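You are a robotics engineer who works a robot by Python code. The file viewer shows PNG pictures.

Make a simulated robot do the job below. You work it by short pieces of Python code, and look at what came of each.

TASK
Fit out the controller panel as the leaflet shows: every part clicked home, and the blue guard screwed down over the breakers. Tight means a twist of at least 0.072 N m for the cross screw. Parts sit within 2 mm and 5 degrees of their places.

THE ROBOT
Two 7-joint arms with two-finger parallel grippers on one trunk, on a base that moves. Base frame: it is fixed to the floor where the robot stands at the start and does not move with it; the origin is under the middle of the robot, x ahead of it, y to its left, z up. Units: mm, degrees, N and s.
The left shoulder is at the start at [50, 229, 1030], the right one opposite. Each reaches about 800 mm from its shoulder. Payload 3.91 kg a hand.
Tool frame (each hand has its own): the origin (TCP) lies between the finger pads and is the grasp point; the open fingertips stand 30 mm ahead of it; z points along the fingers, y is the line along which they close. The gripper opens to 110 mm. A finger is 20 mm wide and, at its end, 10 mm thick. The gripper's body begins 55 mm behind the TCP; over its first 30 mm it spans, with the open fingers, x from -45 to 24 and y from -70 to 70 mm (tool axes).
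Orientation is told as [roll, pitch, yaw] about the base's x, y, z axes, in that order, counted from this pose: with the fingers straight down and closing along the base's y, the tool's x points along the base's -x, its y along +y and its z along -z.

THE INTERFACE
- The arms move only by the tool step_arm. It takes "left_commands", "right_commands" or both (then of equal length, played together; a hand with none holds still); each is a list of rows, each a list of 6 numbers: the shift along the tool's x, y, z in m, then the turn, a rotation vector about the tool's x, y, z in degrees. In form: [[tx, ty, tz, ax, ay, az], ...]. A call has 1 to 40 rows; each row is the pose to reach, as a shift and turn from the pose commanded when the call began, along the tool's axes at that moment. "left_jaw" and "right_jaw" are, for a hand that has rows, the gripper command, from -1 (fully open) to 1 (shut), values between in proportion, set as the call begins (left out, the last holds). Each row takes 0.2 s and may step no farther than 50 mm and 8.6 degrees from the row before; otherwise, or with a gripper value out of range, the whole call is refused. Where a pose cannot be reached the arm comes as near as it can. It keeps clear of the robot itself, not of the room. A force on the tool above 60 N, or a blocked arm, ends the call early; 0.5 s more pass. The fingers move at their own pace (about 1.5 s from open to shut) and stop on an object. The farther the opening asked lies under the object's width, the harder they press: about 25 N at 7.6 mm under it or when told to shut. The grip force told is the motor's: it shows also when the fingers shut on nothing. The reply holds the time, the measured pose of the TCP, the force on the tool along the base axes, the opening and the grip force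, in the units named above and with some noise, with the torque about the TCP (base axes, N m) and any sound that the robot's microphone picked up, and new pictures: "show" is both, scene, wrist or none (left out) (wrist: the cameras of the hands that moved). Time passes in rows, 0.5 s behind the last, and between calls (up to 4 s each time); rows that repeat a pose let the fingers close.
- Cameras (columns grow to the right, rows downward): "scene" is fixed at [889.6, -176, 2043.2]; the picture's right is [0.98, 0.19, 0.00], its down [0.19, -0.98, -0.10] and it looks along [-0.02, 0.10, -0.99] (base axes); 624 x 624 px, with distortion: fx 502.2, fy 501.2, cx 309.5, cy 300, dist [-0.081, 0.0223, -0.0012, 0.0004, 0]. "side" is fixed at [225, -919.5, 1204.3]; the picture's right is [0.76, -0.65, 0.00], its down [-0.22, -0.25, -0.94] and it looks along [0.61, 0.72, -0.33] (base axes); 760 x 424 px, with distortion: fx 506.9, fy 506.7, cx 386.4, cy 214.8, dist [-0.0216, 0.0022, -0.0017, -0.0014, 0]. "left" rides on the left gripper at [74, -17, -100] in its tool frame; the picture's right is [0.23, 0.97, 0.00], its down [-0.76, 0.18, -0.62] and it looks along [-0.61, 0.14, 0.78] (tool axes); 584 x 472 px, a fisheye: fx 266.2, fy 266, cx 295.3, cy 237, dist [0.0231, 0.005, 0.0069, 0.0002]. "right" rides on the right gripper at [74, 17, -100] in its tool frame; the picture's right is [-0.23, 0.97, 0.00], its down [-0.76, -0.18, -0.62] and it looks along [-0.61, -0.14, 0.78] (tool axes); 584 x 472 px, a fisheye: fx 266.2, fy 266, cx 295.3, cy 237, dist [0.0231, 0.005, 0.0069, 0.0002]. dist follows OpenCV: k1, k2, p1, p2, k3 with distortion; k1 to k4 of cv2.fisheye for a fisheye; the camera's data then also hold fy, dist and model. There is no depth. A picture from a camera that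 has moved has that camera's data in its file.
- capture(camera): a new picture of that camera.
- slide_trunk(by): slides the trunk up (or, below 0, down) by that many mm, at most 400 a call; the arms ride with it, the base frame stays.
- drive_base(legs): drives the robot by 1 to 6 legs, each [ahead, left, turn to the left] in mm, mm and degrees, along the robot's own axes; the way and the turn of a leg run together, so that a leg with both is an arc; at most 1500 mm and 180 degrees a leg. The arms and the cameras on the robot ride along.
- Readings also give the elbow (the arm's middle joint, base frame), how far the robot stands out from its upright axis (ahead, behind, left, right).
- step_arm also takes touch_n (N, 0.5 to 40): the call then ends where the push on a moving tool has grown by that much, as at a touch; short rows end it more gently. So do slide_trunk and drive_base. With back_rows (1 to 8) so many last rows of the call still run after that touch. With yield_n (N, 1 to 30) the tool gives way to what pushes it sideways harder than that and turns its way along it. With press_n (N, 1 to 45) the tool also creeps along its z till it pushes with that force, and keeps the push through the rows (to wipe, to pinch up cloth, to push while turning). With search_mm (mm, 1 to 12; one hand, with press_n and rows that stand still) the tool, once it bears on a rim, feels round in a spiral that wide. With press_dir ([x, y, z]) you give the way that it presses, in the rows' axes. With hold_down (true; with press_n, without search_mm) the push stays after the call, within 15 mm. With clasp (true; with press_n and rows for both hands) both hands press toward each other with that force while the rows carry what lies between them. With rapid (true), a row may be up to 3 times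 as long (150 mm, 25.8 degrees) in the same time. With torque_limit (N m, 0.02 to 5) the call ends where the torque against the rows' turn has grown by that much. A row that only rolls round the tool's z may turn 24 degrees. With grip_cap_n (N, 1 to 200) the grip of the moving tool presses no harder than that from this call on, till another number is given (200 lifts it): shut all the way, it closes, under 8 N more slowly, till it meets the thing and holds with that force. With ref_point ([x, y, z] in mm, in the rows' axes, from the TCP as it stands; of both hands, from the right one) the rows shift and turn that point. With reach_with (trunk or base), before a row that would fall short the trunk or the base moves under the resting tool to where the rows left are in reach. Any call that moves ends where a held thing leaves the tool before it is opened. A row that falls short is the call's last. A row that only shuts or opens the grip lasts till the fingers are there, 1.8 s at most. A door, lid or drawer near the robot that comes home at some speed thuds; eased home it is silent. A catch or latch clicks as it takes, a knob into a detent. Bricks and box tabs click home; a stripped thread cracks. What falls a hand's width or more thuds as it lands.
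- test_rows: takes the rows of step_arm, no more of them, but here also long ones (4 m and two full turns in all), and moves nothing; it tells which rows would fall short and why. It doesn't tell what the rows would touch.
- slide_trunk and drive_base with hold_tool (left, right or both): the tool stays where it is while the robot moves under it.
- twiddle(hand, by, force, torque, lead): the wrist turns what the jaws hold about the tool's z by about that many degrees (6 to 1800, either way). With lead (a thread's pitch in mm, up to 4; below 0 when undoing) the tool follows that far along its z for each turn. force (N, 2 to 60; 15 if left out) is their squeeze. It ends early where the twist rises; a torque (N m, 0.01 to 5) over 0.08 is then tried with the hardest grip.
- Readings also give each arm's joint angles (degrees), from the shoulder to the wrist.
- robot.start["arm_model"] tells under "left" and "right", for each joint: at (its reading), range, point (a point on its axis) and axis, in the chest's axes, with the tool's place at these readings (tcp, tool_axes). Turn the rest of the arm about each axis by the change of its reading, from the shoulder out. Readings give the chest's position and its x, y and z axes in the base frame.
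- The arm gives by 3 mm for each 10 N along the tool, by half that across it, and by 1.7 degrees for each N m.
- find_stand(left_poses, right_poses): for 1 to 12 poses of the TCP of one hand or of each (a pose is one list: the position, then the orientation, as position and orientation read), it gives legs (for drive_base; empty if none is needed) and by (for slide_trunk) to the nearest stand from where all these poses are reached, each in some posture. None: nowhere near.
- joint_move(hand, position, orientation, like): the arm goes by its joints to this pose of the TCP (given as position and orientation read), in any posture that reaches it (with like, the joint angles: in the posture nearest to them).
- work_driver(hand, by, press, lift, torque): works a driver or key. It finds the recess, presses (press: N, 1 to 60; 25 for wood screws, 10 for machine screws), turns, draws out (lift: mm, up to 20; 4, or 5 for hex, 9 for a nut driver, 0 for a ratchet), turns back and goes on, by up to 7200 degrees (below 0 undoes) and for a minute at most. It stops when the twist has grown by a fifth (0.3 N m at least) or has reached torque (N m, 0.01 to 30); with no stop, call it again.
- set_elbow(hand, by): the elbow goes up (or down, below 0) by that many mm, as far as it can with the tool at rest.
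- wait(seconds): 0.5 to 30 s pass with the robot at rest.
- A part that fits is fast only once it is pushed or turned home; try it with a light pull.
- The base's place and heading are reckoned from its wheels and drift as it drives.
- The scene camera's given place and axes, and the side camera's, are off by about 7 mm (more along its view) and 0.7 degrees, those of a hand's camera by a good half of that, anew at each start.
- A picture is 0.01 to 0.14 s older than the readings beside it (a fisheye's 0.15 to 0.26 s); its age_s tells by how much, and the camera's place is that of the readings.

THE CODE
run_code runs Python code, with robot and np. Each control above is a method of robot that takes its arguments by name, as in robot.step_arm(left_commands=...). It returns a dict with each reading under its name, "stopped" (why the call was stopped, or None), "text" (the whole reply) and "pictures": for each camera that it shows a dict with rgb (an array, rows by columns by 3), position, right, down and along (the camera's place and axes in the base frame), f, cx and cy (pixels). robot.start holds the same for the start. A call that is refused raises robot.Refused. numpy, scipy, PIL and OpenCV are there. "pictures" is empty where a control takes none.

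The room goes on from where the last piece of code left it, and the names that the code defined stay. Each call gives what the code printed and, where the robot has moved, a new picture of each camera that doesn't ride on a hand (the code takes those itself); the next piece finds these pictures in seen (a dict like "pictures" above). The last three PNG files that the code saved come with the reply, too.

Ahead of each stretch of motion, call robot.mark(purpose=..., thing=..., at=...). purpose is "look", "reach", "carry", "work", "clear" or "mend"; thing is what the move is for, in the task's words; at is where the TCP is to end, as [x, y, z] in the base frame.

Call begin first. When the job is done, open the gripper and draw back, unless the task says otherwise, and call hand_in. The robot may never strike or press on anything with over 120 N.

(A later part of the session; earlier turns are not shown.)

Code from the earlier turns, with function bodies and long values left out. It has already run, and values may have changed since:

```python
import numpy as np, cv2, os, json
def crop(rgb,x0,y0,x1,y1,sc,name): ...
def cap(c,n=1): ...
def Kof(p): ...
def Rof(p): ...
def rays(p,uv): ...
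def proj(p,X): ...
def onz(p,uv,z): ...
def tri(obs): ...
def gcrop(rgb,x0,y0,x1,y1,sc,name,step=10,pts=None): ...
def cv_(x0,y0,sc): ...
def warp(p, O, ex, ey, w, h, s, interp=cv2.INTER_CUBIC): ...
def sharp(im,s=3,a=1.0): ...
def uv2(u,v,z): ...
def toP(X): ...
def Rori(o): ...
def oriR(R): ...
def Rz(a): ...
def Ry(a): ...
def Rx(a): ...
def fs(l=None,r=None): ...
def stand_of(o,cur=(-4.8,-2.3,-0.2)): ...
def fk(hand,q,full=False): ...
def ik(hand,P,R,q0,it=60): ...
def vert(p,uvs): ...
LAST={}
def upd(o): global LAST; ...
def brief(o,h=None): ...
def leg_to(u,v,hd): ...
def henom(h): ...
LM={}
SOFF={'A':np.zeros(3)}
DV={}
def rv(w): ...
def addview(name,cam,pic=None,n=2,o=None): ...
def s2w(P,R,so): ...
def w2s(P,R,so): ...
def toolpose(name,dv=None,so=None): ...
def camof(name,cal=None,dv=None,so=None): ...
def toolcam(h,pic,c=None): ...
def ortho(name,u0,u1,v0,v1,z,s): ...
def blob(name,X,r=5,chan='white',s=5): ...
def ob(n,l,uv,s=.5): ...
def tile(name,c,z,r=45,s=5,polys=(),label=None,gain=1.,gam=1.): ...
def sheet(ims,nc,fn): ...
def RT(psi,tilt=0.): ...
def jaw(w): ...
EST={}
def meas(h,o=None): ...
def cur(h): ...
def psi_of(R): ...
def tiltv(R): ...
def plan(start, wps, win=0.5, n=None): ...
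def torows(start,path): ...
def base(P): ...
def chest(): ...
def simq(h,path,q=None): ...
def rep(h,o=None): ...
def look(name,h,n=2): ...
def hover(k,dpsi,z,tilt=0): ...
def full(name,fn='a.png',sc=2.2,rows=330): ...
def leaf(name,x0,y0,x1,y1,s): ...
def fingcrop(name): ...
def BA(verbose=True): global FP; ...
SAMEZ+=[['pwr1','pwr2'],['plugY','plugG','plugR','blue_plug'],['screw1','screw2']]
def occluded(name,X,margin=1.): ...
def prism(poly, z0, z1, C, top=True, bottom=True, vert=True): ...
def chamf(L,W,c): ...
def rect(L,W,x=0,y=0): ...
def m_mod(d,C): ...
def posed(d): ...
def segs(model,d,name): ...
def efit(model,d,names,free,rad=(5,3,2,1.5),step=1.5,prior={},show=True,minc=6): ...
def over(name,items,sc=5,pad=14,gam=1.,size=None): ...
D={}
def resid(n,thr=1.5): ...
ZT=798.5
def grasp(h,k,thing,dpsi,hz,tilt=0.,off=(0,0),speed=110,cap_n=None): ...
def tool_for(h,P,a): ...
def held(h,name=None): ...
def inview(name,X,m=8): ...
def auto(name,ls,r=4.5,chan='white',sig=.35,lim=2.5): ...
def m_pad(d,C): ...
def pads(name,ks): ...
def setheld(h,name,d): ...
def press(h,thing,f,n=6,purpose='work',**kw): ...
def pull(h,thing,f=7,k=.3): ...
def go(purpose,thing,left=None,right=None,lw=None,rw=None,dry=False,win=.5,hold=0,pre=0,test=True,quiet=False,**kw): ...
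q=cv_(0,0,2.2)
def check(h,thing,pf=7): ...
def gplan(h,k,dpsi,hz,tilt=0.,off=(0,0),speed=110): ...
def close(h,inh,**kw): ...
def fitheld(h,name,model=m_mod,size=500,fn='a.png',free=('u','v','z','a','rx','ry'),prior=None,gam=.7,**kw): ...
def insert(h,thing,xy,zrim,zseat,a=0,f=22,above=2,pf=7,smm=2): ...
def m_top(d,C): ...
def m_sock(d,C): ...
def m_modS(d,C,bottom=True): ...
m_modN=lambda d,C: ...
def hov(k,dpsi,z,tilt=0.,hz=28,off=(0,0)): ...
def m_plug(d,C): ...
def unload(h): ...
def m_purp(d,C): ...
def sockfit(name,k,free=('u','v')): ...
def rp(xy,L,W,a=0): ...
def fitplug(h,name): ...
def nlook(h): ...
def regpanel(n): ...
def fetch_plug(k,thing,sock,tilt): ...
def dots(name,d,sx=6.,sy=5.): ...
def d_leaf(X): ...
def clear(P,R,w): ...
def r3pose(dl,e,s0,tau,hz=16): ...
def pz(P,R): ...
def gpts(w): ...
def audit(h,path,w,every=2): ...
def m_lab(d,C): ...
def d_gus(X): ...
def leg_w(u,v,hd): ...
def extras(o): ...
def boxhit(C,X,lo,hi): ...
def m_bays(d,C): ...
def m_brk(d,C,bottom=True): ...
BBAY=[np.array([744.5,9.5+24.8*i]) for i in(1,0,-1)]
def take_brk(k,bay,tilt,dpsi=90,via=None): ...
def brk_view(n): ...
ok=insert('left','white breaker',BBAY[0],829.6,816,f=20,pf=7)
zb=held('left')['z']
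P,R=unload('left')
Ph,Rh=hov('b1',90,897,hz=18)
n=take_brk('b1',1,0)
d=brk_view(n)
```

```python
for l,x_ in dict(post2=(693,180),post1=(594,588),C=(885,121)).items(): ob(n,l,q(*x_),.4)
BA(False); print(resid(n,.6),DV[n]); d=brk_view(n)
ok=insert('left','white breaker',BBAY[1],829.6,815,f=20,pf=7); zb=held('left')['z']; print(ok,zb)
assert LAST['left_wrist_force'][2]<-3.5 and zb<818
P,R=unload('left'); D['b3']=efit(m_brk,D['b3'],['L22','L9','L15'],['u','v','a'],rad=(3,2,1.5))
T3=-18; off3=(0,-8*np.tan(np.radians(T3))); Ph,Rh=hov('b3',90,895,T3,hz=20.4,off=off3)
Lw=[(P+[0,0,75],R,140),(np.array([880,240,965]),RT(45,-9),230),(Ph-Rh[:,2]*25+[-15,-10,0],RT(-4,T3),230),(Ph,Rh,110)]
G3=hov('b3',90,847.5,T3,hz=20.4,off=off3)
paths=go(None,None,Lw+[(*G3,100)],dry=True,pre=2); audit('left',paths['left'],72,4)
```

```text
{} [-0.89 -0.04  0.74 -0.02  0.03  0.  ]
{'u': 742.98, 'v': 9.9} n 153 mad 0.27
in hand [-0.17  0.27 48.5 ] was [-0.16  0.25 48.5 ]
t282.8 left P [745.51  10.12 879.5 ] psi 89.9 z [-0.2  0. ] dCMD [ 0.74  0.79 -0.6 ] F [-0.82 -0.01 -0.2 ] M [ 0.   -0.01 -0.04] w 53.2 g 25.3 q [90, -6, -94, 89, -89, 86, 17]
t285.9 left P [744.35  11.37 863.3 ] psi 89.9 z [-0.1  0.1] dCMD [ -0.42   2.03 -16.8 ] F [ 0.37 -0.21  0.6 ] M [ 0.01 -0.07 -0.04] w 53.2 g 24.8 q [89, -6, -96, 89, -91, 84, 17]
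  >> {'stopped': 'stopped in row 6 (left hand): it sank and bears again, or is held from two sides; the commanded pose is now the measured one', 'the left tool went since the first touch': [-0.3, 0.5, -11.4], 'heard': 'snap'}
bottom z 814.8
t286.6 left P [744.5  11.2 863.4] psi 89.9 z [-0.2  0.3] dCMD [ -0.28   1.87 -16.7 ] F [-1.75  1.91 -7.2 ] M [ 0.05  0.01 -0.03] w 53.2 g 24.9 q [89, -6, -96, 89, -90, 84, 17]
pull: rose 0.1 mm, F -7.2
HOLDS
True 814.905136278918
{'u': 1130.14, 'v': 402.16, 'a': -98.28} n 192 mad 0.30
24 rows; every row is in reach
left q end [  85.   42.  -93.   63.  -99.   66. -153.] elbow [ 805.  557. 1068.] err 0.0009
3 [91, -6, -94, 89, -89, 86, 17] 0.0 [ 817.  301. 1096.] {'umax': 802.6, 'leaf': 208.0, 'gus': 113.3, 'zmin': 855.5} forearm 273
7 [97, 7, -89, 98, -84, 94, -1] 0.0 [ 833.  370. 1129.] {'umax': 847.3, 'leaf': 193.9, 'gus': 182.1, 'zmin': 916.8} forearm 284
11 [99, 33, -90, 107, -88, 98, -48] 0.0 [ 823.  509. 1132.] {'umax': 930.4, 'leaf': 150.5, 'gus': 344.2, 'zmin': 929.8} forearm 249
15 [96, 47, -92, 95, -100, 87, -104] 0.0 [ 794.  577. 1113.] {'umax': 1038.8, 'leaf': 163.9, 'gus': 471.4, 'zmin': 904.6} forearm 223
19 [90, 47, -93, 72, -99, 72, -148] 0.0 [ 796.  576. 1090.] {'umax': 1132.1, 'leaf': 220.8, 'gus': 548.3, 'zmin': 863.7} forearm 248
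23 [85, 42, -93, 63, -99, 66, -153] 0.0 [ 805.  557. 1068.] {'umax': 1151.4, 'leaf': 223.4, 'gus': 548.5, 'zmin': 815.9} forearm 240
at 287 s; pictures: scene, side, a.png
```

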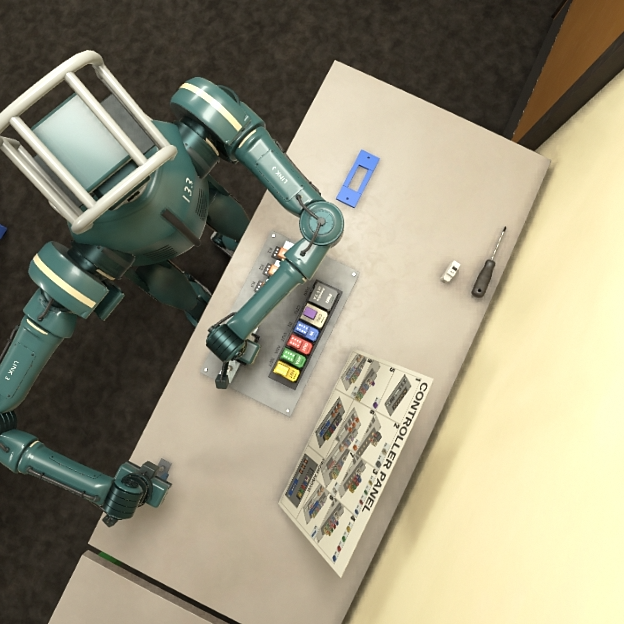

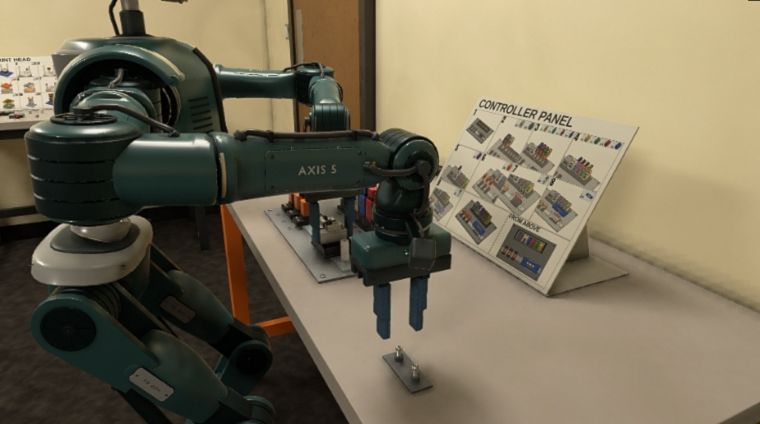

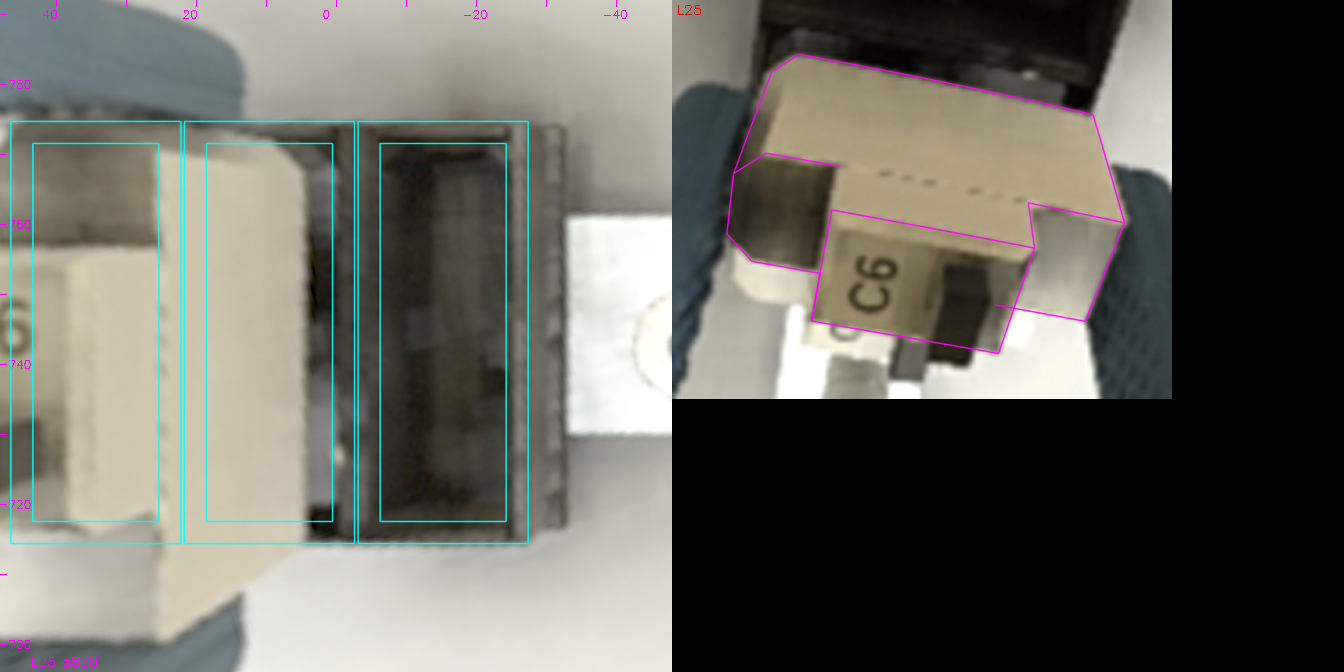

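```python
o=go('reach','white breaker',Lw,lw=72,pre=2)
n=nlook('left'); d=efit(m_brk,D['b3'],[n],['u','v','a'],rad=(4,3,2,1.5))
sheet([over(n,[(m_brk,d)],size=500,gam=1.5,pad=25)],1,'a.png')
assert np.hypot(d['u']-D['b3']['u'],d['v']-D['b3']['v'])<3 and abs(d['a']-D['b3']['a'])<2
D['b3']=d; nh=n
n=take_brk('b3',2,T3,via=[(np.array([900,230,968]),RT(45,T3),230)])
```

```text
t291.9 left P [1108.35  405.07  895.3 ] psi -8.4 z [17.23 -2.54] dCMD [ 0.11 -0.27  0.3 ] F [0.97 0.26 0.1 ] M [-0.03 -0.03  0.  ] w 72.3 g 0.1 q [90, 46, -94, 69, -97, 71, -151]
L26 dis [-2.38  0.84  0.26 -0.02  0.04  0.22]
{'u': 1131.91, 'v': 403.17, 'a': -98.71} n 105 mad 0.28
t293.1 left P [1125.27  404.09  846.8 ] psi -8.8 z [17.31 -2.67] dCMD [-0.04 -0.08 -0.59] F [ 0.83 -0.4   0.1 ] M [-0.01 -0.    0.  ] w 72.3 g 0.0 q [85, 42, -94, 62, -97, 66, -154]
t294.3 left P [1125.16  403.75  846.9 ] psi -8.9 z [17.49 -2.73] dCMD [-0.16 -0.43 -0.49] F [-0.7  -0.08  0.6 ] M [0.02 0.01 0.02] w 53.2 g 25.2 q [85, 42, -94, 62, -98, 66, -154]
21 rows; left hand would fall short: row 19, 21 (row 19: joint 2 at its end (1 is at the shoulder); short by 6.0 mm and 0.0 degrees; no clear posture reaches the last pose from here; it does with the base -71.0 mm ahead and -71.0 to the left; it does with the tool turned by [-13.0, -7.0, -3.0] degrees about the base axes; with reach_with the robot looks for a place from which the rows are in reach)
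Traceback (most recent call last):
  File "code76", line 7, in <module>
    n=take_brk('b3',2,T3,via=[(np.array([900,230,968]),RT(45,T3),230)])
  File "code71", line 10, in take_brk
    o=go('carry','white breaker',[(P+[-15,-10,80],R,160)]+(via or [])+[(Pg+[12,15,62],RT(90+(a-90)*.05,tilt),230),(Pg+[0,0,42],Rg,160),(Pg,Rg,90)])
  File "code26", line 15, in go
    if 'would fall short' in t: raise RuntimeError('short')
                                ^^^^^^^^^^^^^^^^^^^^^^^^^^^
RuntimeError: short
at 294 s; pictures: scene, side, a.png
```

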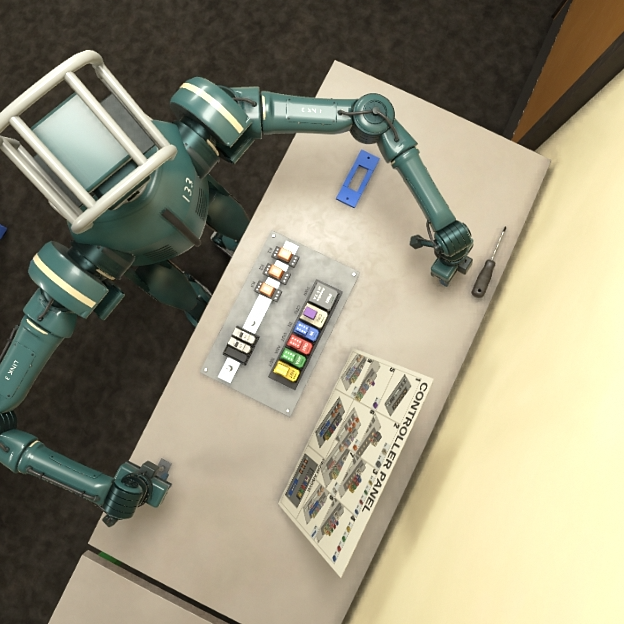

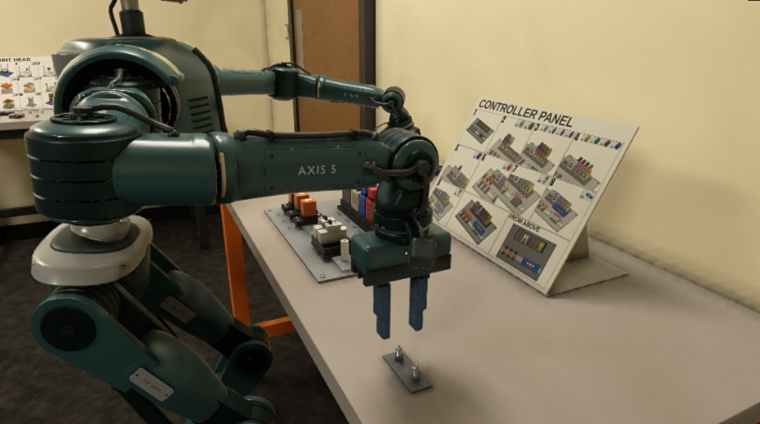

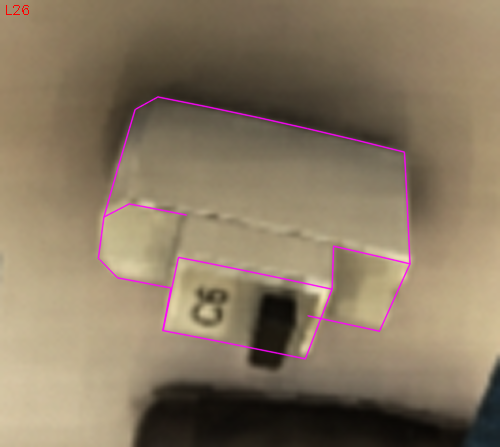

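```python
P,R=cur('left'); Pg,Rg=tool_for('left',[*BBAY[2],838],0)
o=go('carry','white breaker',[(P+[-15,-10,80],R,160),(np.array([900,240,968]),RT(45,T3),230),(Pg+[8,52,66],Rg,230)])
dv=Rz(-(LAST['robot x, y, heading'][2]+15))@[0,-44,0]
robot.mark(purpose='carry',thing='white breaker',at=base(Pg+[8,8,66]))
o=upd(robot.drive_base(legs=[[float(dv[0]),float(dv[1]),0.]])); extras(o)
SOFF['D']=SOFF['C'].copy(); STAND='D'; EST['left']=EST['right']=None; print(chest()[0]); rep('left'); rep('right')
o=go('carry','white breaker',[(Pg+[0,0,45],Rg,120),(Pg,Rg,90)],win=.4)
n=nlook('left'); full(n,'b.png'); nr=nlook('right'); full(nr,'a.png')
```

```text
t298.4 left P [750.9   30.29 951.9 ] psi 89.9 z [-0.15 17.61] dCMD [-1.6   0.26 -0.99] F [-0.5  -0.45  0.1 ] M [-0.01 -0.01  0.02] w 53.2 g 24.8 q [104, -13, -97, 78, -70, 100, 11]
[ 430.44  161.39 1091.7 ]
t299.7 left P [751.61 -12.78 952.4 ] psi 90.0 z [-0.08 17.8 ] dCMD [ -0.89 -42.81  -0.49] F [ 0.25 -0.55 -1.  ] M [-0.02 -0.01  0.01] w 53.2 g 25.1 q [104, -13, -98, 78, -70, 100, 11]
t299.7 right P [ 704.89 -387.75  877.3 ] psi 89.8 z [0.  0.4] dCMD [ -0.67 -44.41  -0.7 ] F [-0.27  0.24 -0.2 ] M [ 0.01 -0.01 -0.01] w 34.1 g 0.1 q [86, 86, -90, 101, 89, -86, -87]
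t301.3 left P [744.73 -22.27 886.2 ] psi 90.0 z [-0.18 17.8 ] dCMD [ 0.23 -0.3  -0.69] F [ 0.41  0.01 -0.5 ] M [0.01 0.01 0.  ] w 53.2 g 24.7 q [98, -16, -103, 76, -75, 95, 12]
L27 dis [ 0.61 -0.09  0.73 -0.24 -0.17  0.11]
R18 dis [ 0.29  0.26  0.58  0.1  -0.05 -0.25]
at 301 s; pictures: scene, side, b.png, a.png
```

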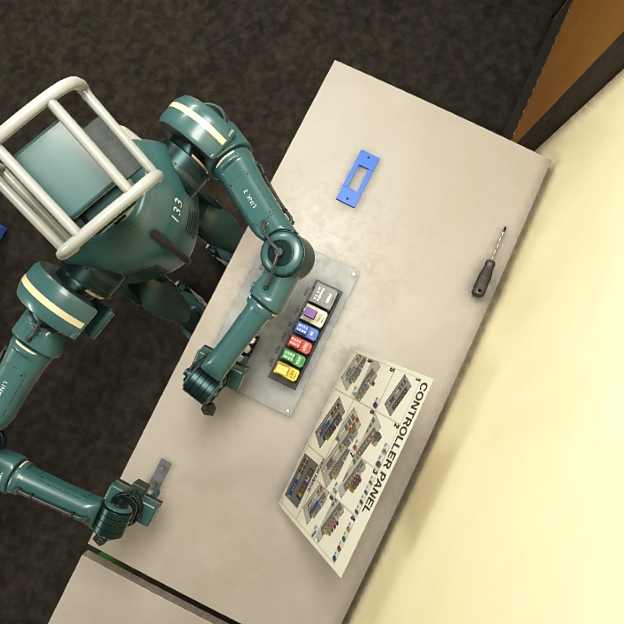

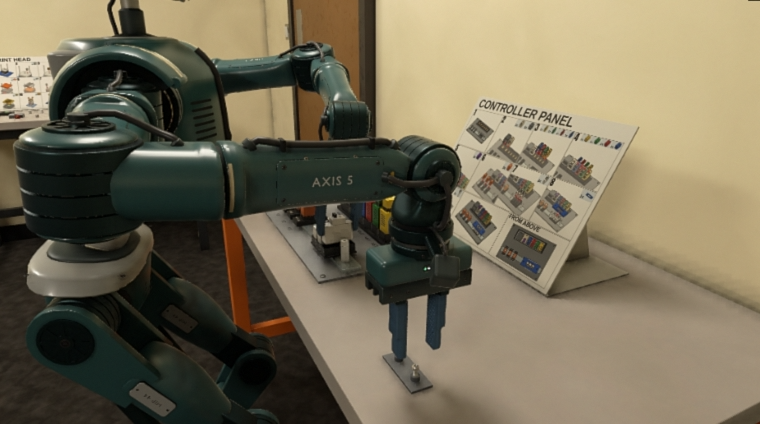

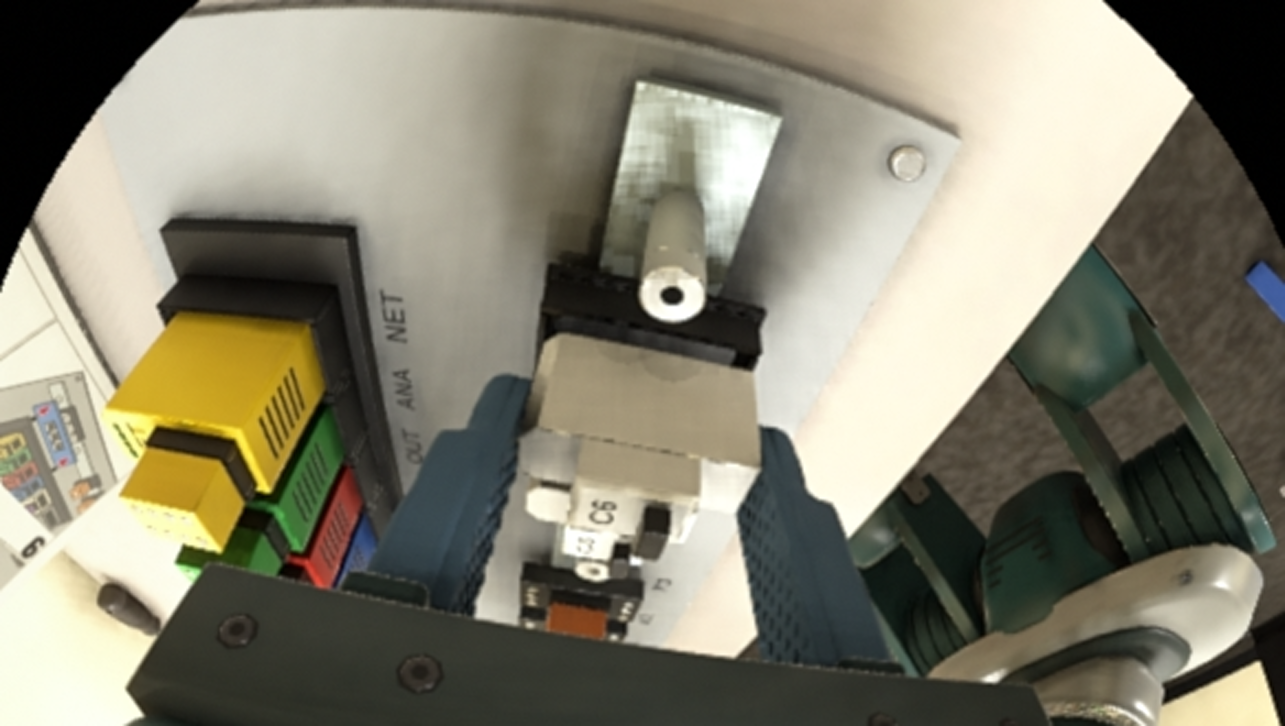

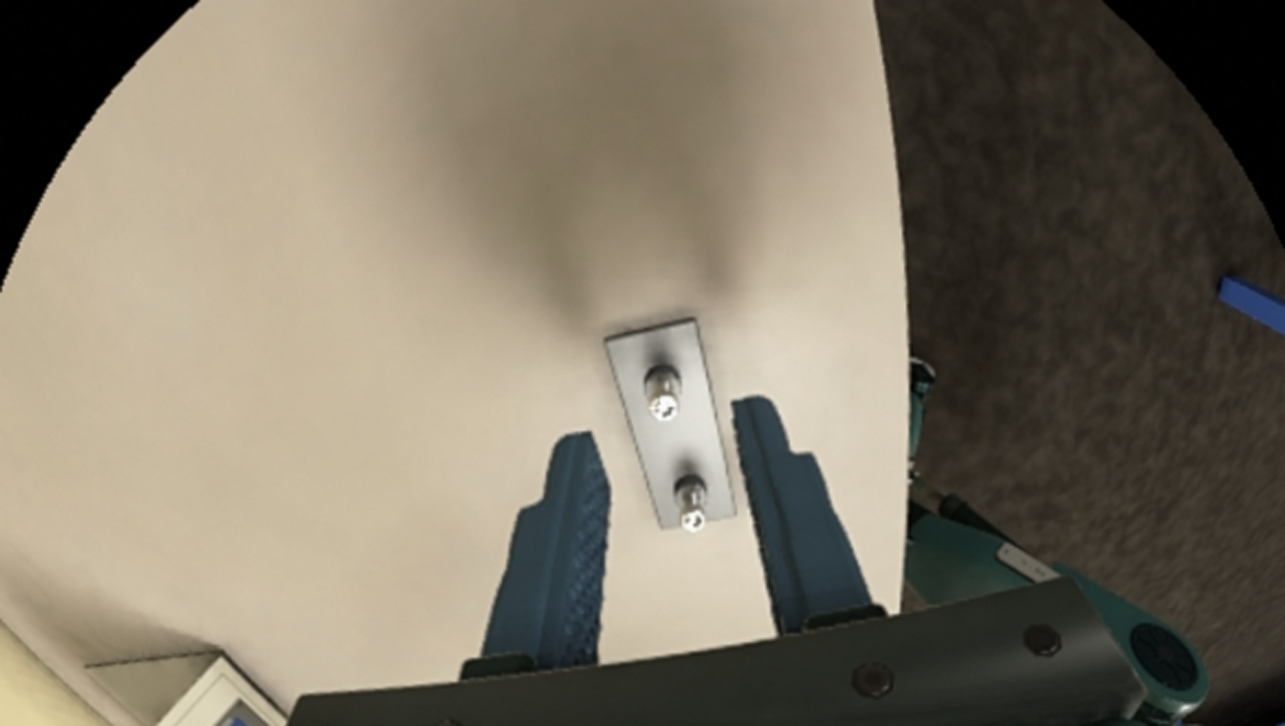

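```python
for l,x_ in dict(post2=(672,295),post1=(591,571),C=(908,163)).items(): ob(n,l,q(*x_),.4)
auto(n,['post2'],3,'dark',.3,lim=3)
for l,x_ in dict(holder1=(695,319),holder2=(605,340),holder3=(736,515),screw2=(663,407),screw1=(693,521),leafBR=(222,655)).items(): ob(nr,l,q(*x_),.7)
BA(); print(resid(n,.6),DV[n],resid(nr,.7))
d=brk_view(n); assert np.hypot(d['u']-BBAY[2][0],d['v']-BBAY[2][1])<4
ok=insert('left','white breaker',BBAY[2],829.6,815,f=20,pf=7); zb=held('left')['z']; print(ok,zb)
def m_guard(d,C):
    S=prism(rect(d['L'],d['W']),0,d['H'],C,bottom=False,vert=False); r=rect(d['wl'],d['ww'])
    S+=[(np.r_[r[i],d['H']],np.r_[r[(i+1)%4],d['H']]) for i in range(4)]
    out=[]
    for i,(a,b) in enumerate(S):      # of an edge whose side face is seen, take the lower edge
        nr_=np.array([b[1]-a[1],a[0]-b[0]])*(1 if i<4 else -1); f=nr_@(C[:2]-a[:2])/np.linalg.norm(nr_)
        out.append((a,b) if f<0 else (a-[0,0,d['H']],b-[0,0,d['H']]))
    return out
GD=efit(m_guard,dict(u=817,v=524,z=ZT,a=89,L=149,W=52,H=6,wl=72,ww=28),['L2','L4','L19','L1','SC0'],['u','v','a','L','W','H','wl','ww'],rad=(4,3,2,1.5))
sheet([over(m,[(m_guard,GD)],size=520,pad=8) for m in('L2','L4','L19')],3,'b.png')
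for m in('L2','L4','L19'):
    P_,R_=posed(GD); print(m,[R_.T@(onz(camof(m),blob(m,P_+R_@[s*62,0,GD['H']],4.5,'dark'),ZT+GD['H'])[0]-P_) for s in(-1,1)])
```

```text
left [-1.39  3.98  3.17 -0.09 -0.13  0.17] +- [0.28 0.22 0.35 0.06 0.06 0.05]
right [ 4.61 -2.96  0.55  0.11 -0.21  0.39] +- [0.32 0.23 0.36 0.06 0.07 0.05]
FP [-0.25  1.15] {'R1': 1.49, 'L25': 0.78, 'L27': 0.75, 'R18': 0.43, 'fing': 0.55} {'A': array([0., 0., 0.]), 'B': array([-4.23, -2.2 ,  0.65]), 'C': array([-1.11, -3.19, -0.08]), 'D': array([-2.59, -3.99,  0.1 ])} DV R18 [-0.12 -0.36 -0.19 -0.02  0.01 -0.02]
{'post1': [0.6, -0.1]} [ 0.12  0.35 -0.69  0.01 -0.01  0.03] {}
{'u': 744.04, 'v': -15.86} n 128 mad 0.26
in hand [ 8.08 -0.31 48.78] was [ 8.76 -0.   48.55]
t302.1 left P [743.25 -22.82 881.6 ] psi 90.1 z [-0.13 17.8 ] dCMD [-0.94 -0.13  1.11] F [ 0.15 -0.17 -0.3 ] M [ 0.02 -0.01  0.  ] w 53.2 g 25.8 q [98, -16, -104, 76, -75, 94, 12]
t308.1 left P [742.65 -19.05 863.5 ] psi 90.0 z [ 0.   18.09] dCMD [ -1.54   3.64 -16.99] F [ 1.07 -0.13  0.6 ] M [0.   0.07 0.01] w 53.2 g 24.8 q [96, -16, -105, 76, -76, 93, 12]
  >> {'stopped': 'stopped in row 6 (left hand): it sank and bears again, or is held from two sides; the commanded pose is now the measured one', 'the left tool went since the first touch': [0.6, 2.9, -14.0], 'heard': 'snap'}
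bottom z 814.7
t308.7 left P [742.62 -18.95 863.5 ] psi 90.0 z [ 0.   18.09] dCMD [ -1.57   3.74 -16.99] F [ 0.61 -0.35 -5.8 ] M [-0.02  0.07  0.  ] w 53.2 g 25.0 q [96, -16, -105, 76, -76, 93, 12]
pull: rose 0.0 mm, F -5.8
HOLDS
True 814.666939147948
{'u': 817.0, 'v': 525.36, 'a': 89.47, 'L': 150.23, 'W': 55.07, 'H': 5.37, 'wl': 68.77, 'ww': 26.77} n 690 mad 0.23
L2 [array([-62.39,   1.15,   5.37]), array([65.06, -3.05,  5.37])]
L4 [array([-63.22,  -0.68,   5.37]), array([62.03, -0.2 ,  5.37])]
L19 [array([-61.14,   0.71,   5.37]), array([64.96, -0.17,  5.37])]
at 309 s; pictures: scene, side, a.png, b.png
```

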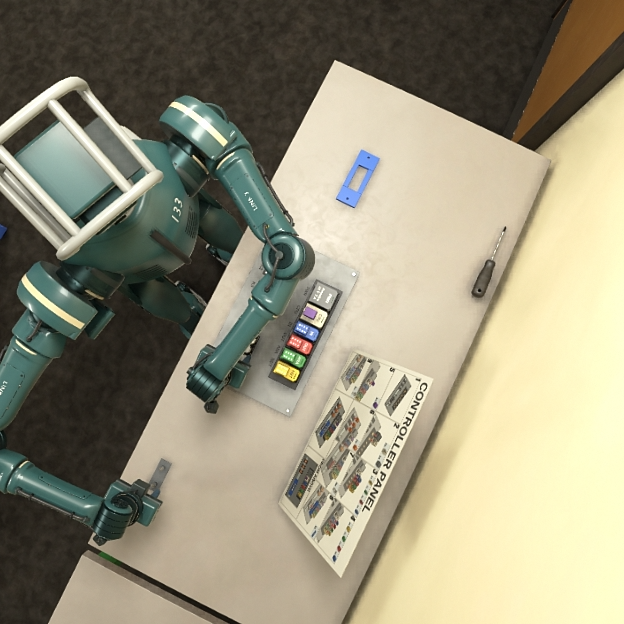

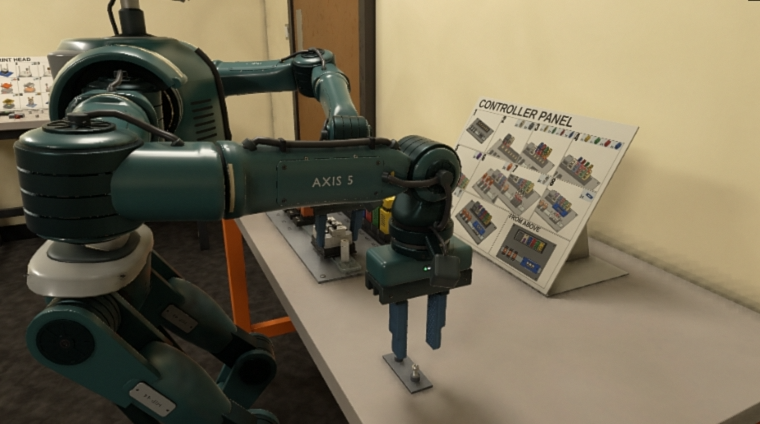

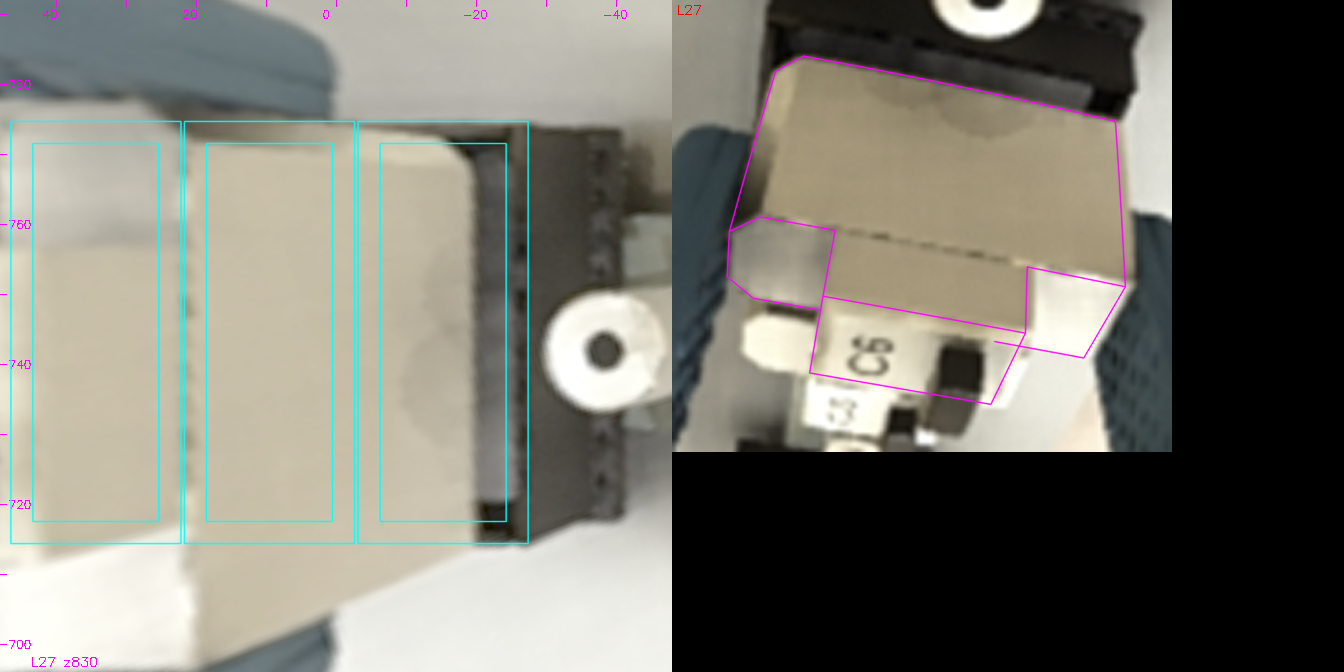

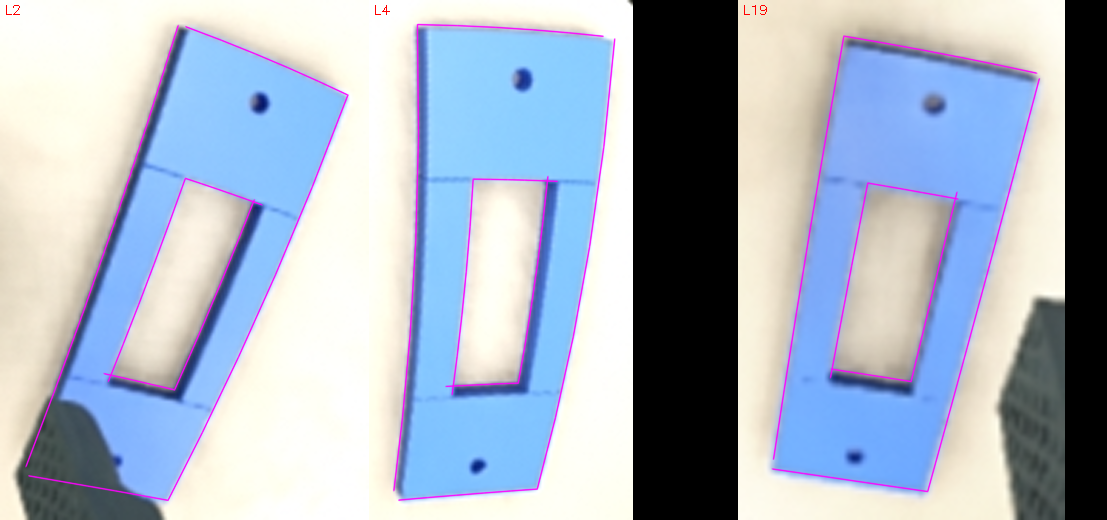

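```python
D['guard']=dict(GD,L=149,W=54,H=5.6)
P,R=unload('left'); Ph,Rh=hov('guard',0,868,hz=1.5)
o=go('reach','blue guard',[(P-R[:,2]*30+[0,5,35],R,130),(np.array([775,330,925]),RT(90,-5),230),(Ph+[-3,-25,20],Rh,230),(Ph,Rh,100)],lw=72,pre=2)
n=nlook('left'); d=efit(m_guard,D['guard'],[n],['u','v','a'],rad=(5,3,2,1.5)); d2=efit(m_guard,d,[n,'L2','L4'],['u','v','a','L','W','H','wl','ww','z'],rad=(2,1.5))
sheet([over(n,[(m_guard,d)],size=800,pad=15),tile(n,(817,500),804.3,60,6.5)],2,'a.png')
```

```text
t314.1 left P [816.51 524.87 869.2 ] psi 89.6 z [-0.  -0.1] dCMD [-0.49 -0.49  1.2 ] F [-1.17  0.51 -0.9 ] M [ 0.03 -0.04  0.  ] w 72.1 g 0.0 q [98, 99, -103, 122, -94, 86, -55]
L28 dis [ 0.97  0.52  0.3  -0.07 -0.04  0.23]
{'u': 813.93, 'v': 526.23, 'a': 89.11} n 238 mad 0.45
{'u': 814.13, 'v': 525.83, 'a': 89.42, 'L': 149.26, 'W': 54.11, 'H': 6.97, 'wl': 69.18, 'ww': 27.48, 'z': 799.25} n 430 mad 0.20
at 314 s; pictures: scene, side, a.png
```

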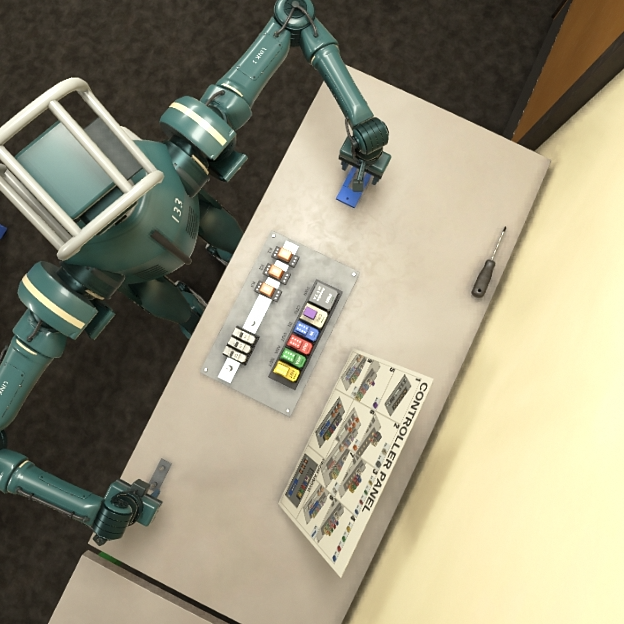

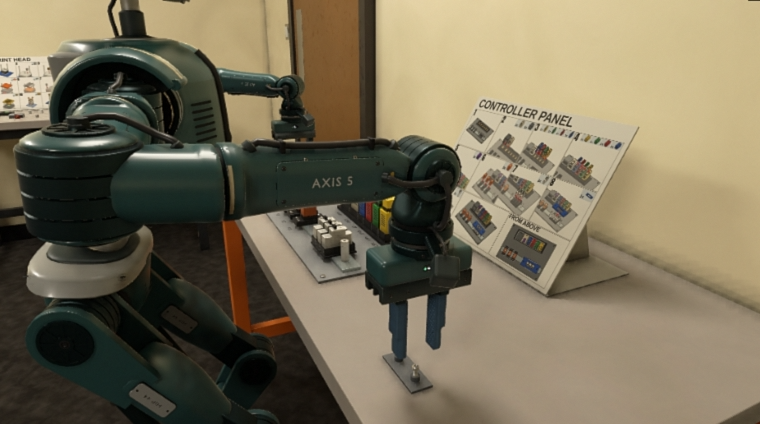

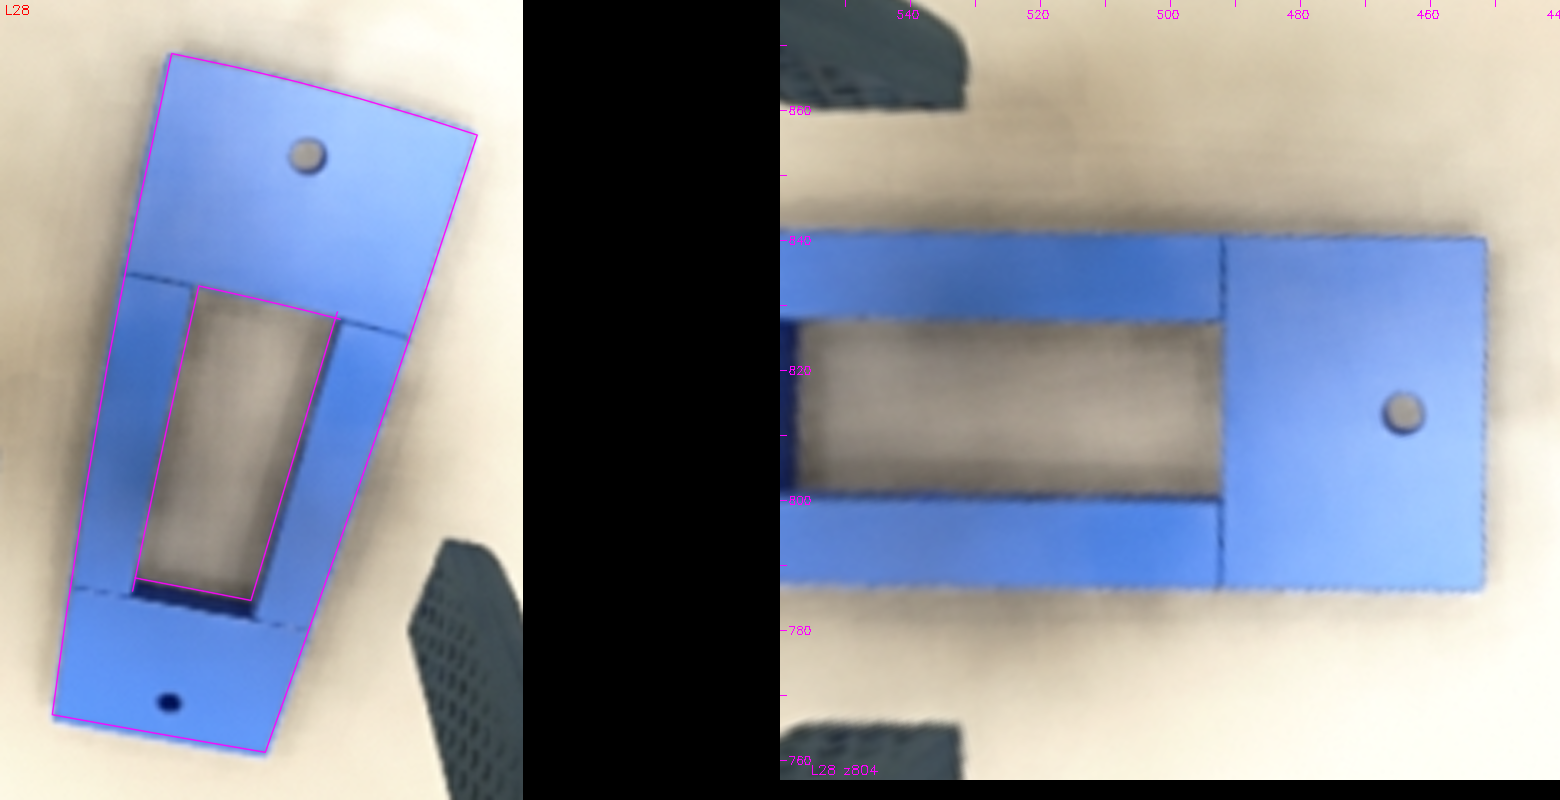

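```python
p=camof(n)
for l,X in dict(guard1=(786.3,451.7),guard2=(840.3,451.3),guardh1=(813.4,464.2)).items(): ob(n,l,proj(p,[*X,804.3])[0],.4)
BA(); print(resid(n,.6),DV[n],LM['guardh1'])
D['guard'].update(L=149.2,W=54,H=6,wl=69.2,ww=27.5)
d=efit(m_guard,dict(D['guard'],u=816,v=525.5,a=89.4),[n],['u','v','a','z'],rad=(5,3,2,1.5)); D['guard']=dict(efit(m_guard,dict(d,z=ZT),[n],['u','v','a'],rad=(2,1.5)))
Lw,inh=gplan('left','guard',0,1.4,speed=80)
o=go('reach','blue guard',Lw,win=.4); assert abs(o['left_wrist_force'][2])<3
w=close('left',inh); assert 50<w<56
P,R=cur('left'); GC=(LM['post1']+LM['post2'])/2; print(GC)
Pg,Rg=tool_for('left',[GC[0],GC[1],876],90)
o=go('carry','blue guard',[(P+[-3,-8,80],R,140),(Pg+[2,20,16],Rg,220),(Pg,Rg,70)])
n=nlook('left'); full(n,'b.png')
```

```text
left [-1.41  3.96  3.21 -0.09 -0.13  0.15] +- [0.28 0.22 0.35 0.06 0.06 0.05]
right [ 4.59 -3.    0.58  0.11 -0.21  0.38] +- [0.32 0.23 0.36 0.06 0.07 0.05]
FP [-0.25  1.14] {'R1': 1.49, 'L27': 1.18, 'R18': 0.38, 'L28': 0.23, 'fing': 0.56} {'A': array([0., 0., 0.]), 'B': array([-4.11, -2.25,  0.63]), 'C': array([-1.12, -3.2 , -0.08]), 'D': array([-1.44, -4.62, -0.08])} DV L28 [ 0.37 -0.21 -0.16 -0.   -0.01  0.01]
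{} [ 0.37 -0.21 -0.16 -0.   -0.01  0.01] [816.12 463.4  804.54]
{'u': 817.01, 'v': 525.1, 'a': 89.25, 'z': 800.1} n 251 mad 0.13
{'u': 816.85, 'v': 525.33, 'a': 89.07} n 254 mad 0.33
t315.4 left P [816.71 526.   830.3 ] psi 88.9 z [0. 0.] dCMD [-0.14  0.67  0.4 ] F [ 0.17 -0.26  0.3 ] M [-0.01  0.01 -0.03] w 72.1 g 0.0 q [94, 98, -107, 121, -98, 79, -56]
t316.6 left P [816.93 525.96 830.4 ] psi 88.9 z [0. 0.] dCMD [0.08 0.63 0.5 ] F [ 0.71  0.81 -0.8 ] M [-0.01 -0.   -0.02] w 53.1 g 25.1 q [94, 98, -107, 121, -98, 79, -55]
[744.41   9.49 850.4 ]
t320.8 left P [743.41   9.11 906.1 ] psi 89.9 z [0.3 0.2] dCMD [-1.   -0.38 -1.3 ] F [ 0.24 -1.28 -1.  ] M [0.02 0.01 0.02] w 53.1 g 25.3 q [96, 2, -94, 100, -84, 85, 20]
L29 dis [-0.26 -0.52 -0.08  0.13 -0.02  0.25]
at 321 s; pictures: scene, side, b.png
```

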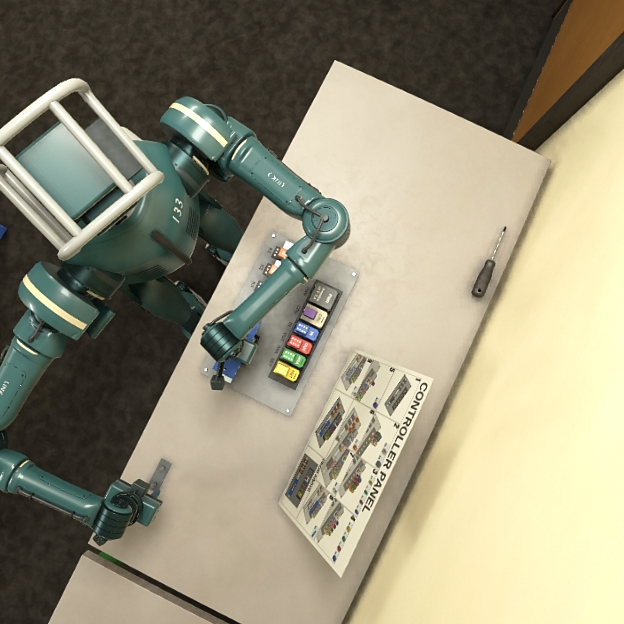

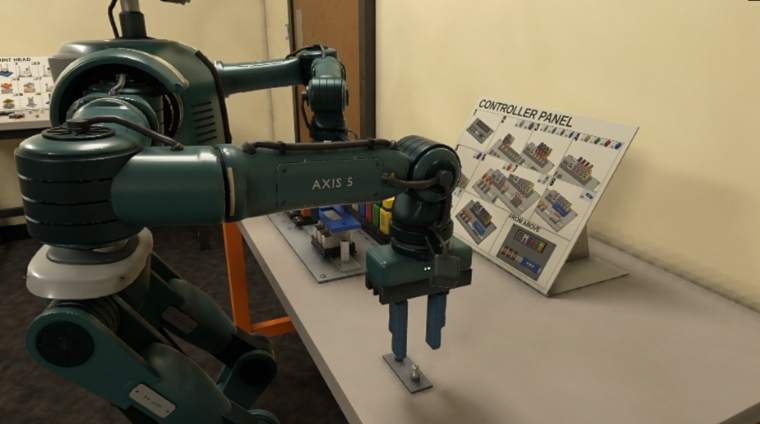

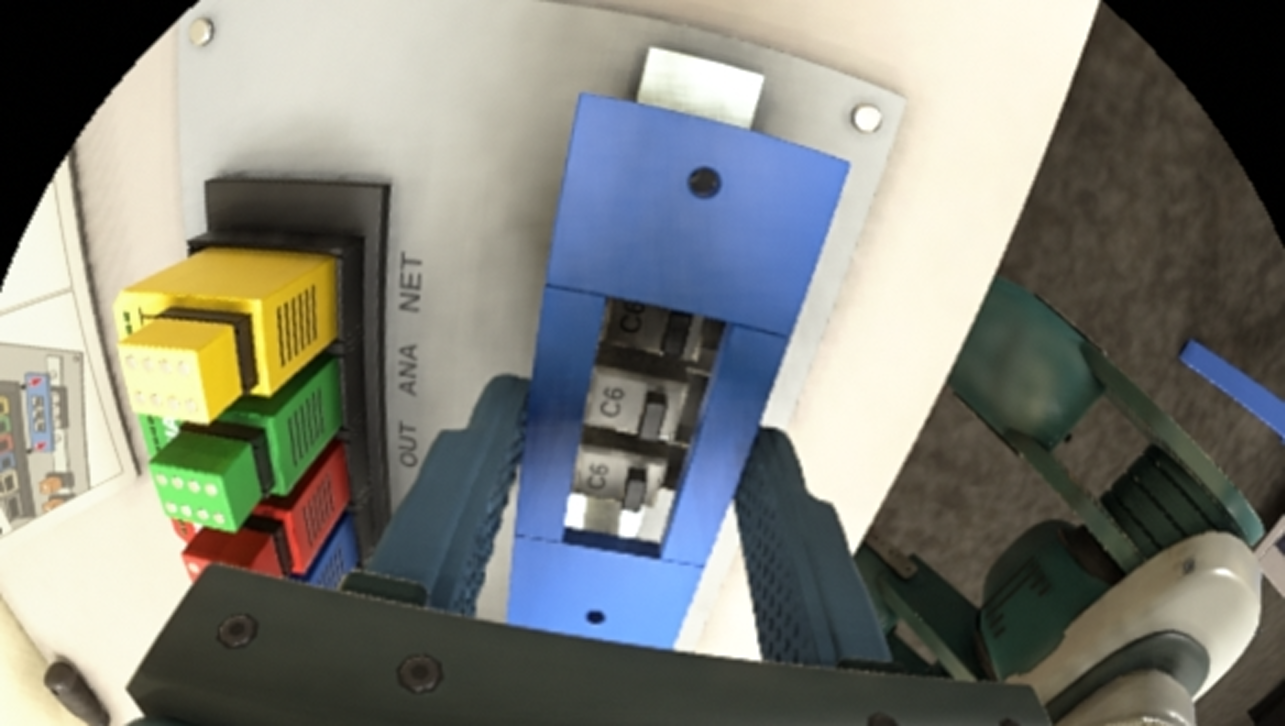

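```python
for l,x_ in dict(C=(867,117),D=(201,31)).items(): ob(n,l,q(*x_),.5)
for l,x_ in dict(bp1=(390,184),bp2=(206,180),rail1=(650,47),rail2=(764,75)).items(): ob(n,l,q(*x_),.4)
for m,dd in dict(L25=dict(bp1=(367,194),bp2=(174,192),rail1=(650,42),rail2=(775,74)),L23=dict(bp1=(371,111),bp2=(166,117)),L10=dict(bp1=(768,233),bp2=(555,187),rail1=(979,164)),R7=dict(rail1=(959,46),rail2=(1054,47)),L27=dict(rail1=(637,82),rail2=(781,117))).items():
    for l,x_ in dd.items(): ob(m,l,q(*x_),.6)
SAMEZ+=[['rail1','rail2'],['bp1','bp2']]
BA(); print(resid(n,.5),DV[n])
dg=efit(m_guard,held('left',n),[n],['u','v','z','a','rx','ry'],rad=(3,2,1.5)); print({k:round(held('left',n)[k],2) for k in('u','v','z','a','rx','ry')})
sheet([over(n,[(m_guard,dg)],size=700,pad=10),tile(n,(744,5),860,45,7.7,[rp(b,26,18) for b in BBAY],gam=.7)],2,'a.png')
```

```text
left [-1.4   3.91  3.19 -0.12 -0.13  0.16] +- [0.28 0.21 0.35 0.06 0.06 0.05]
right [ 4.63 -2.99  0.53  0.11 -0.22  0.38] +- [0.32 0.23 0.36 0.06 0.07 0.05]
FP [-0.25  1.15] {'R1': 1.49, 'R18': 0.38, 'L28': 0.23, 'L29': 0.26, 'fing': 0.56} {'A': array([0., 0., 0.]), 'B': array([-4.15, -2.26,  0.63]), 'C': array([-1.1 , -3.23, -0.08]), 'D': array([-1.49, -4.48, -0.11])} DV L29 [-0.21  0.49 -0.52  0.02  0.03 -0.02]
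{} [-0.21  0.49 -0.52  0.02  0.03 -0.02]
{'u': 743.53, 'v': 8.8, 'z': 876.14, 'a': 90.11, 'rx': -1.03, 'ry': 0.13} n 291 mad 0.18
{'u': np.float64(743.49), 'v': np.float64(10.03), 'z': np.float64(874.22), 'a': np.float64(90.0), 'rx': np.float64(-0.21), 'ry': np.float64(-0.21)}
at 321 s; pictures: a.png
```

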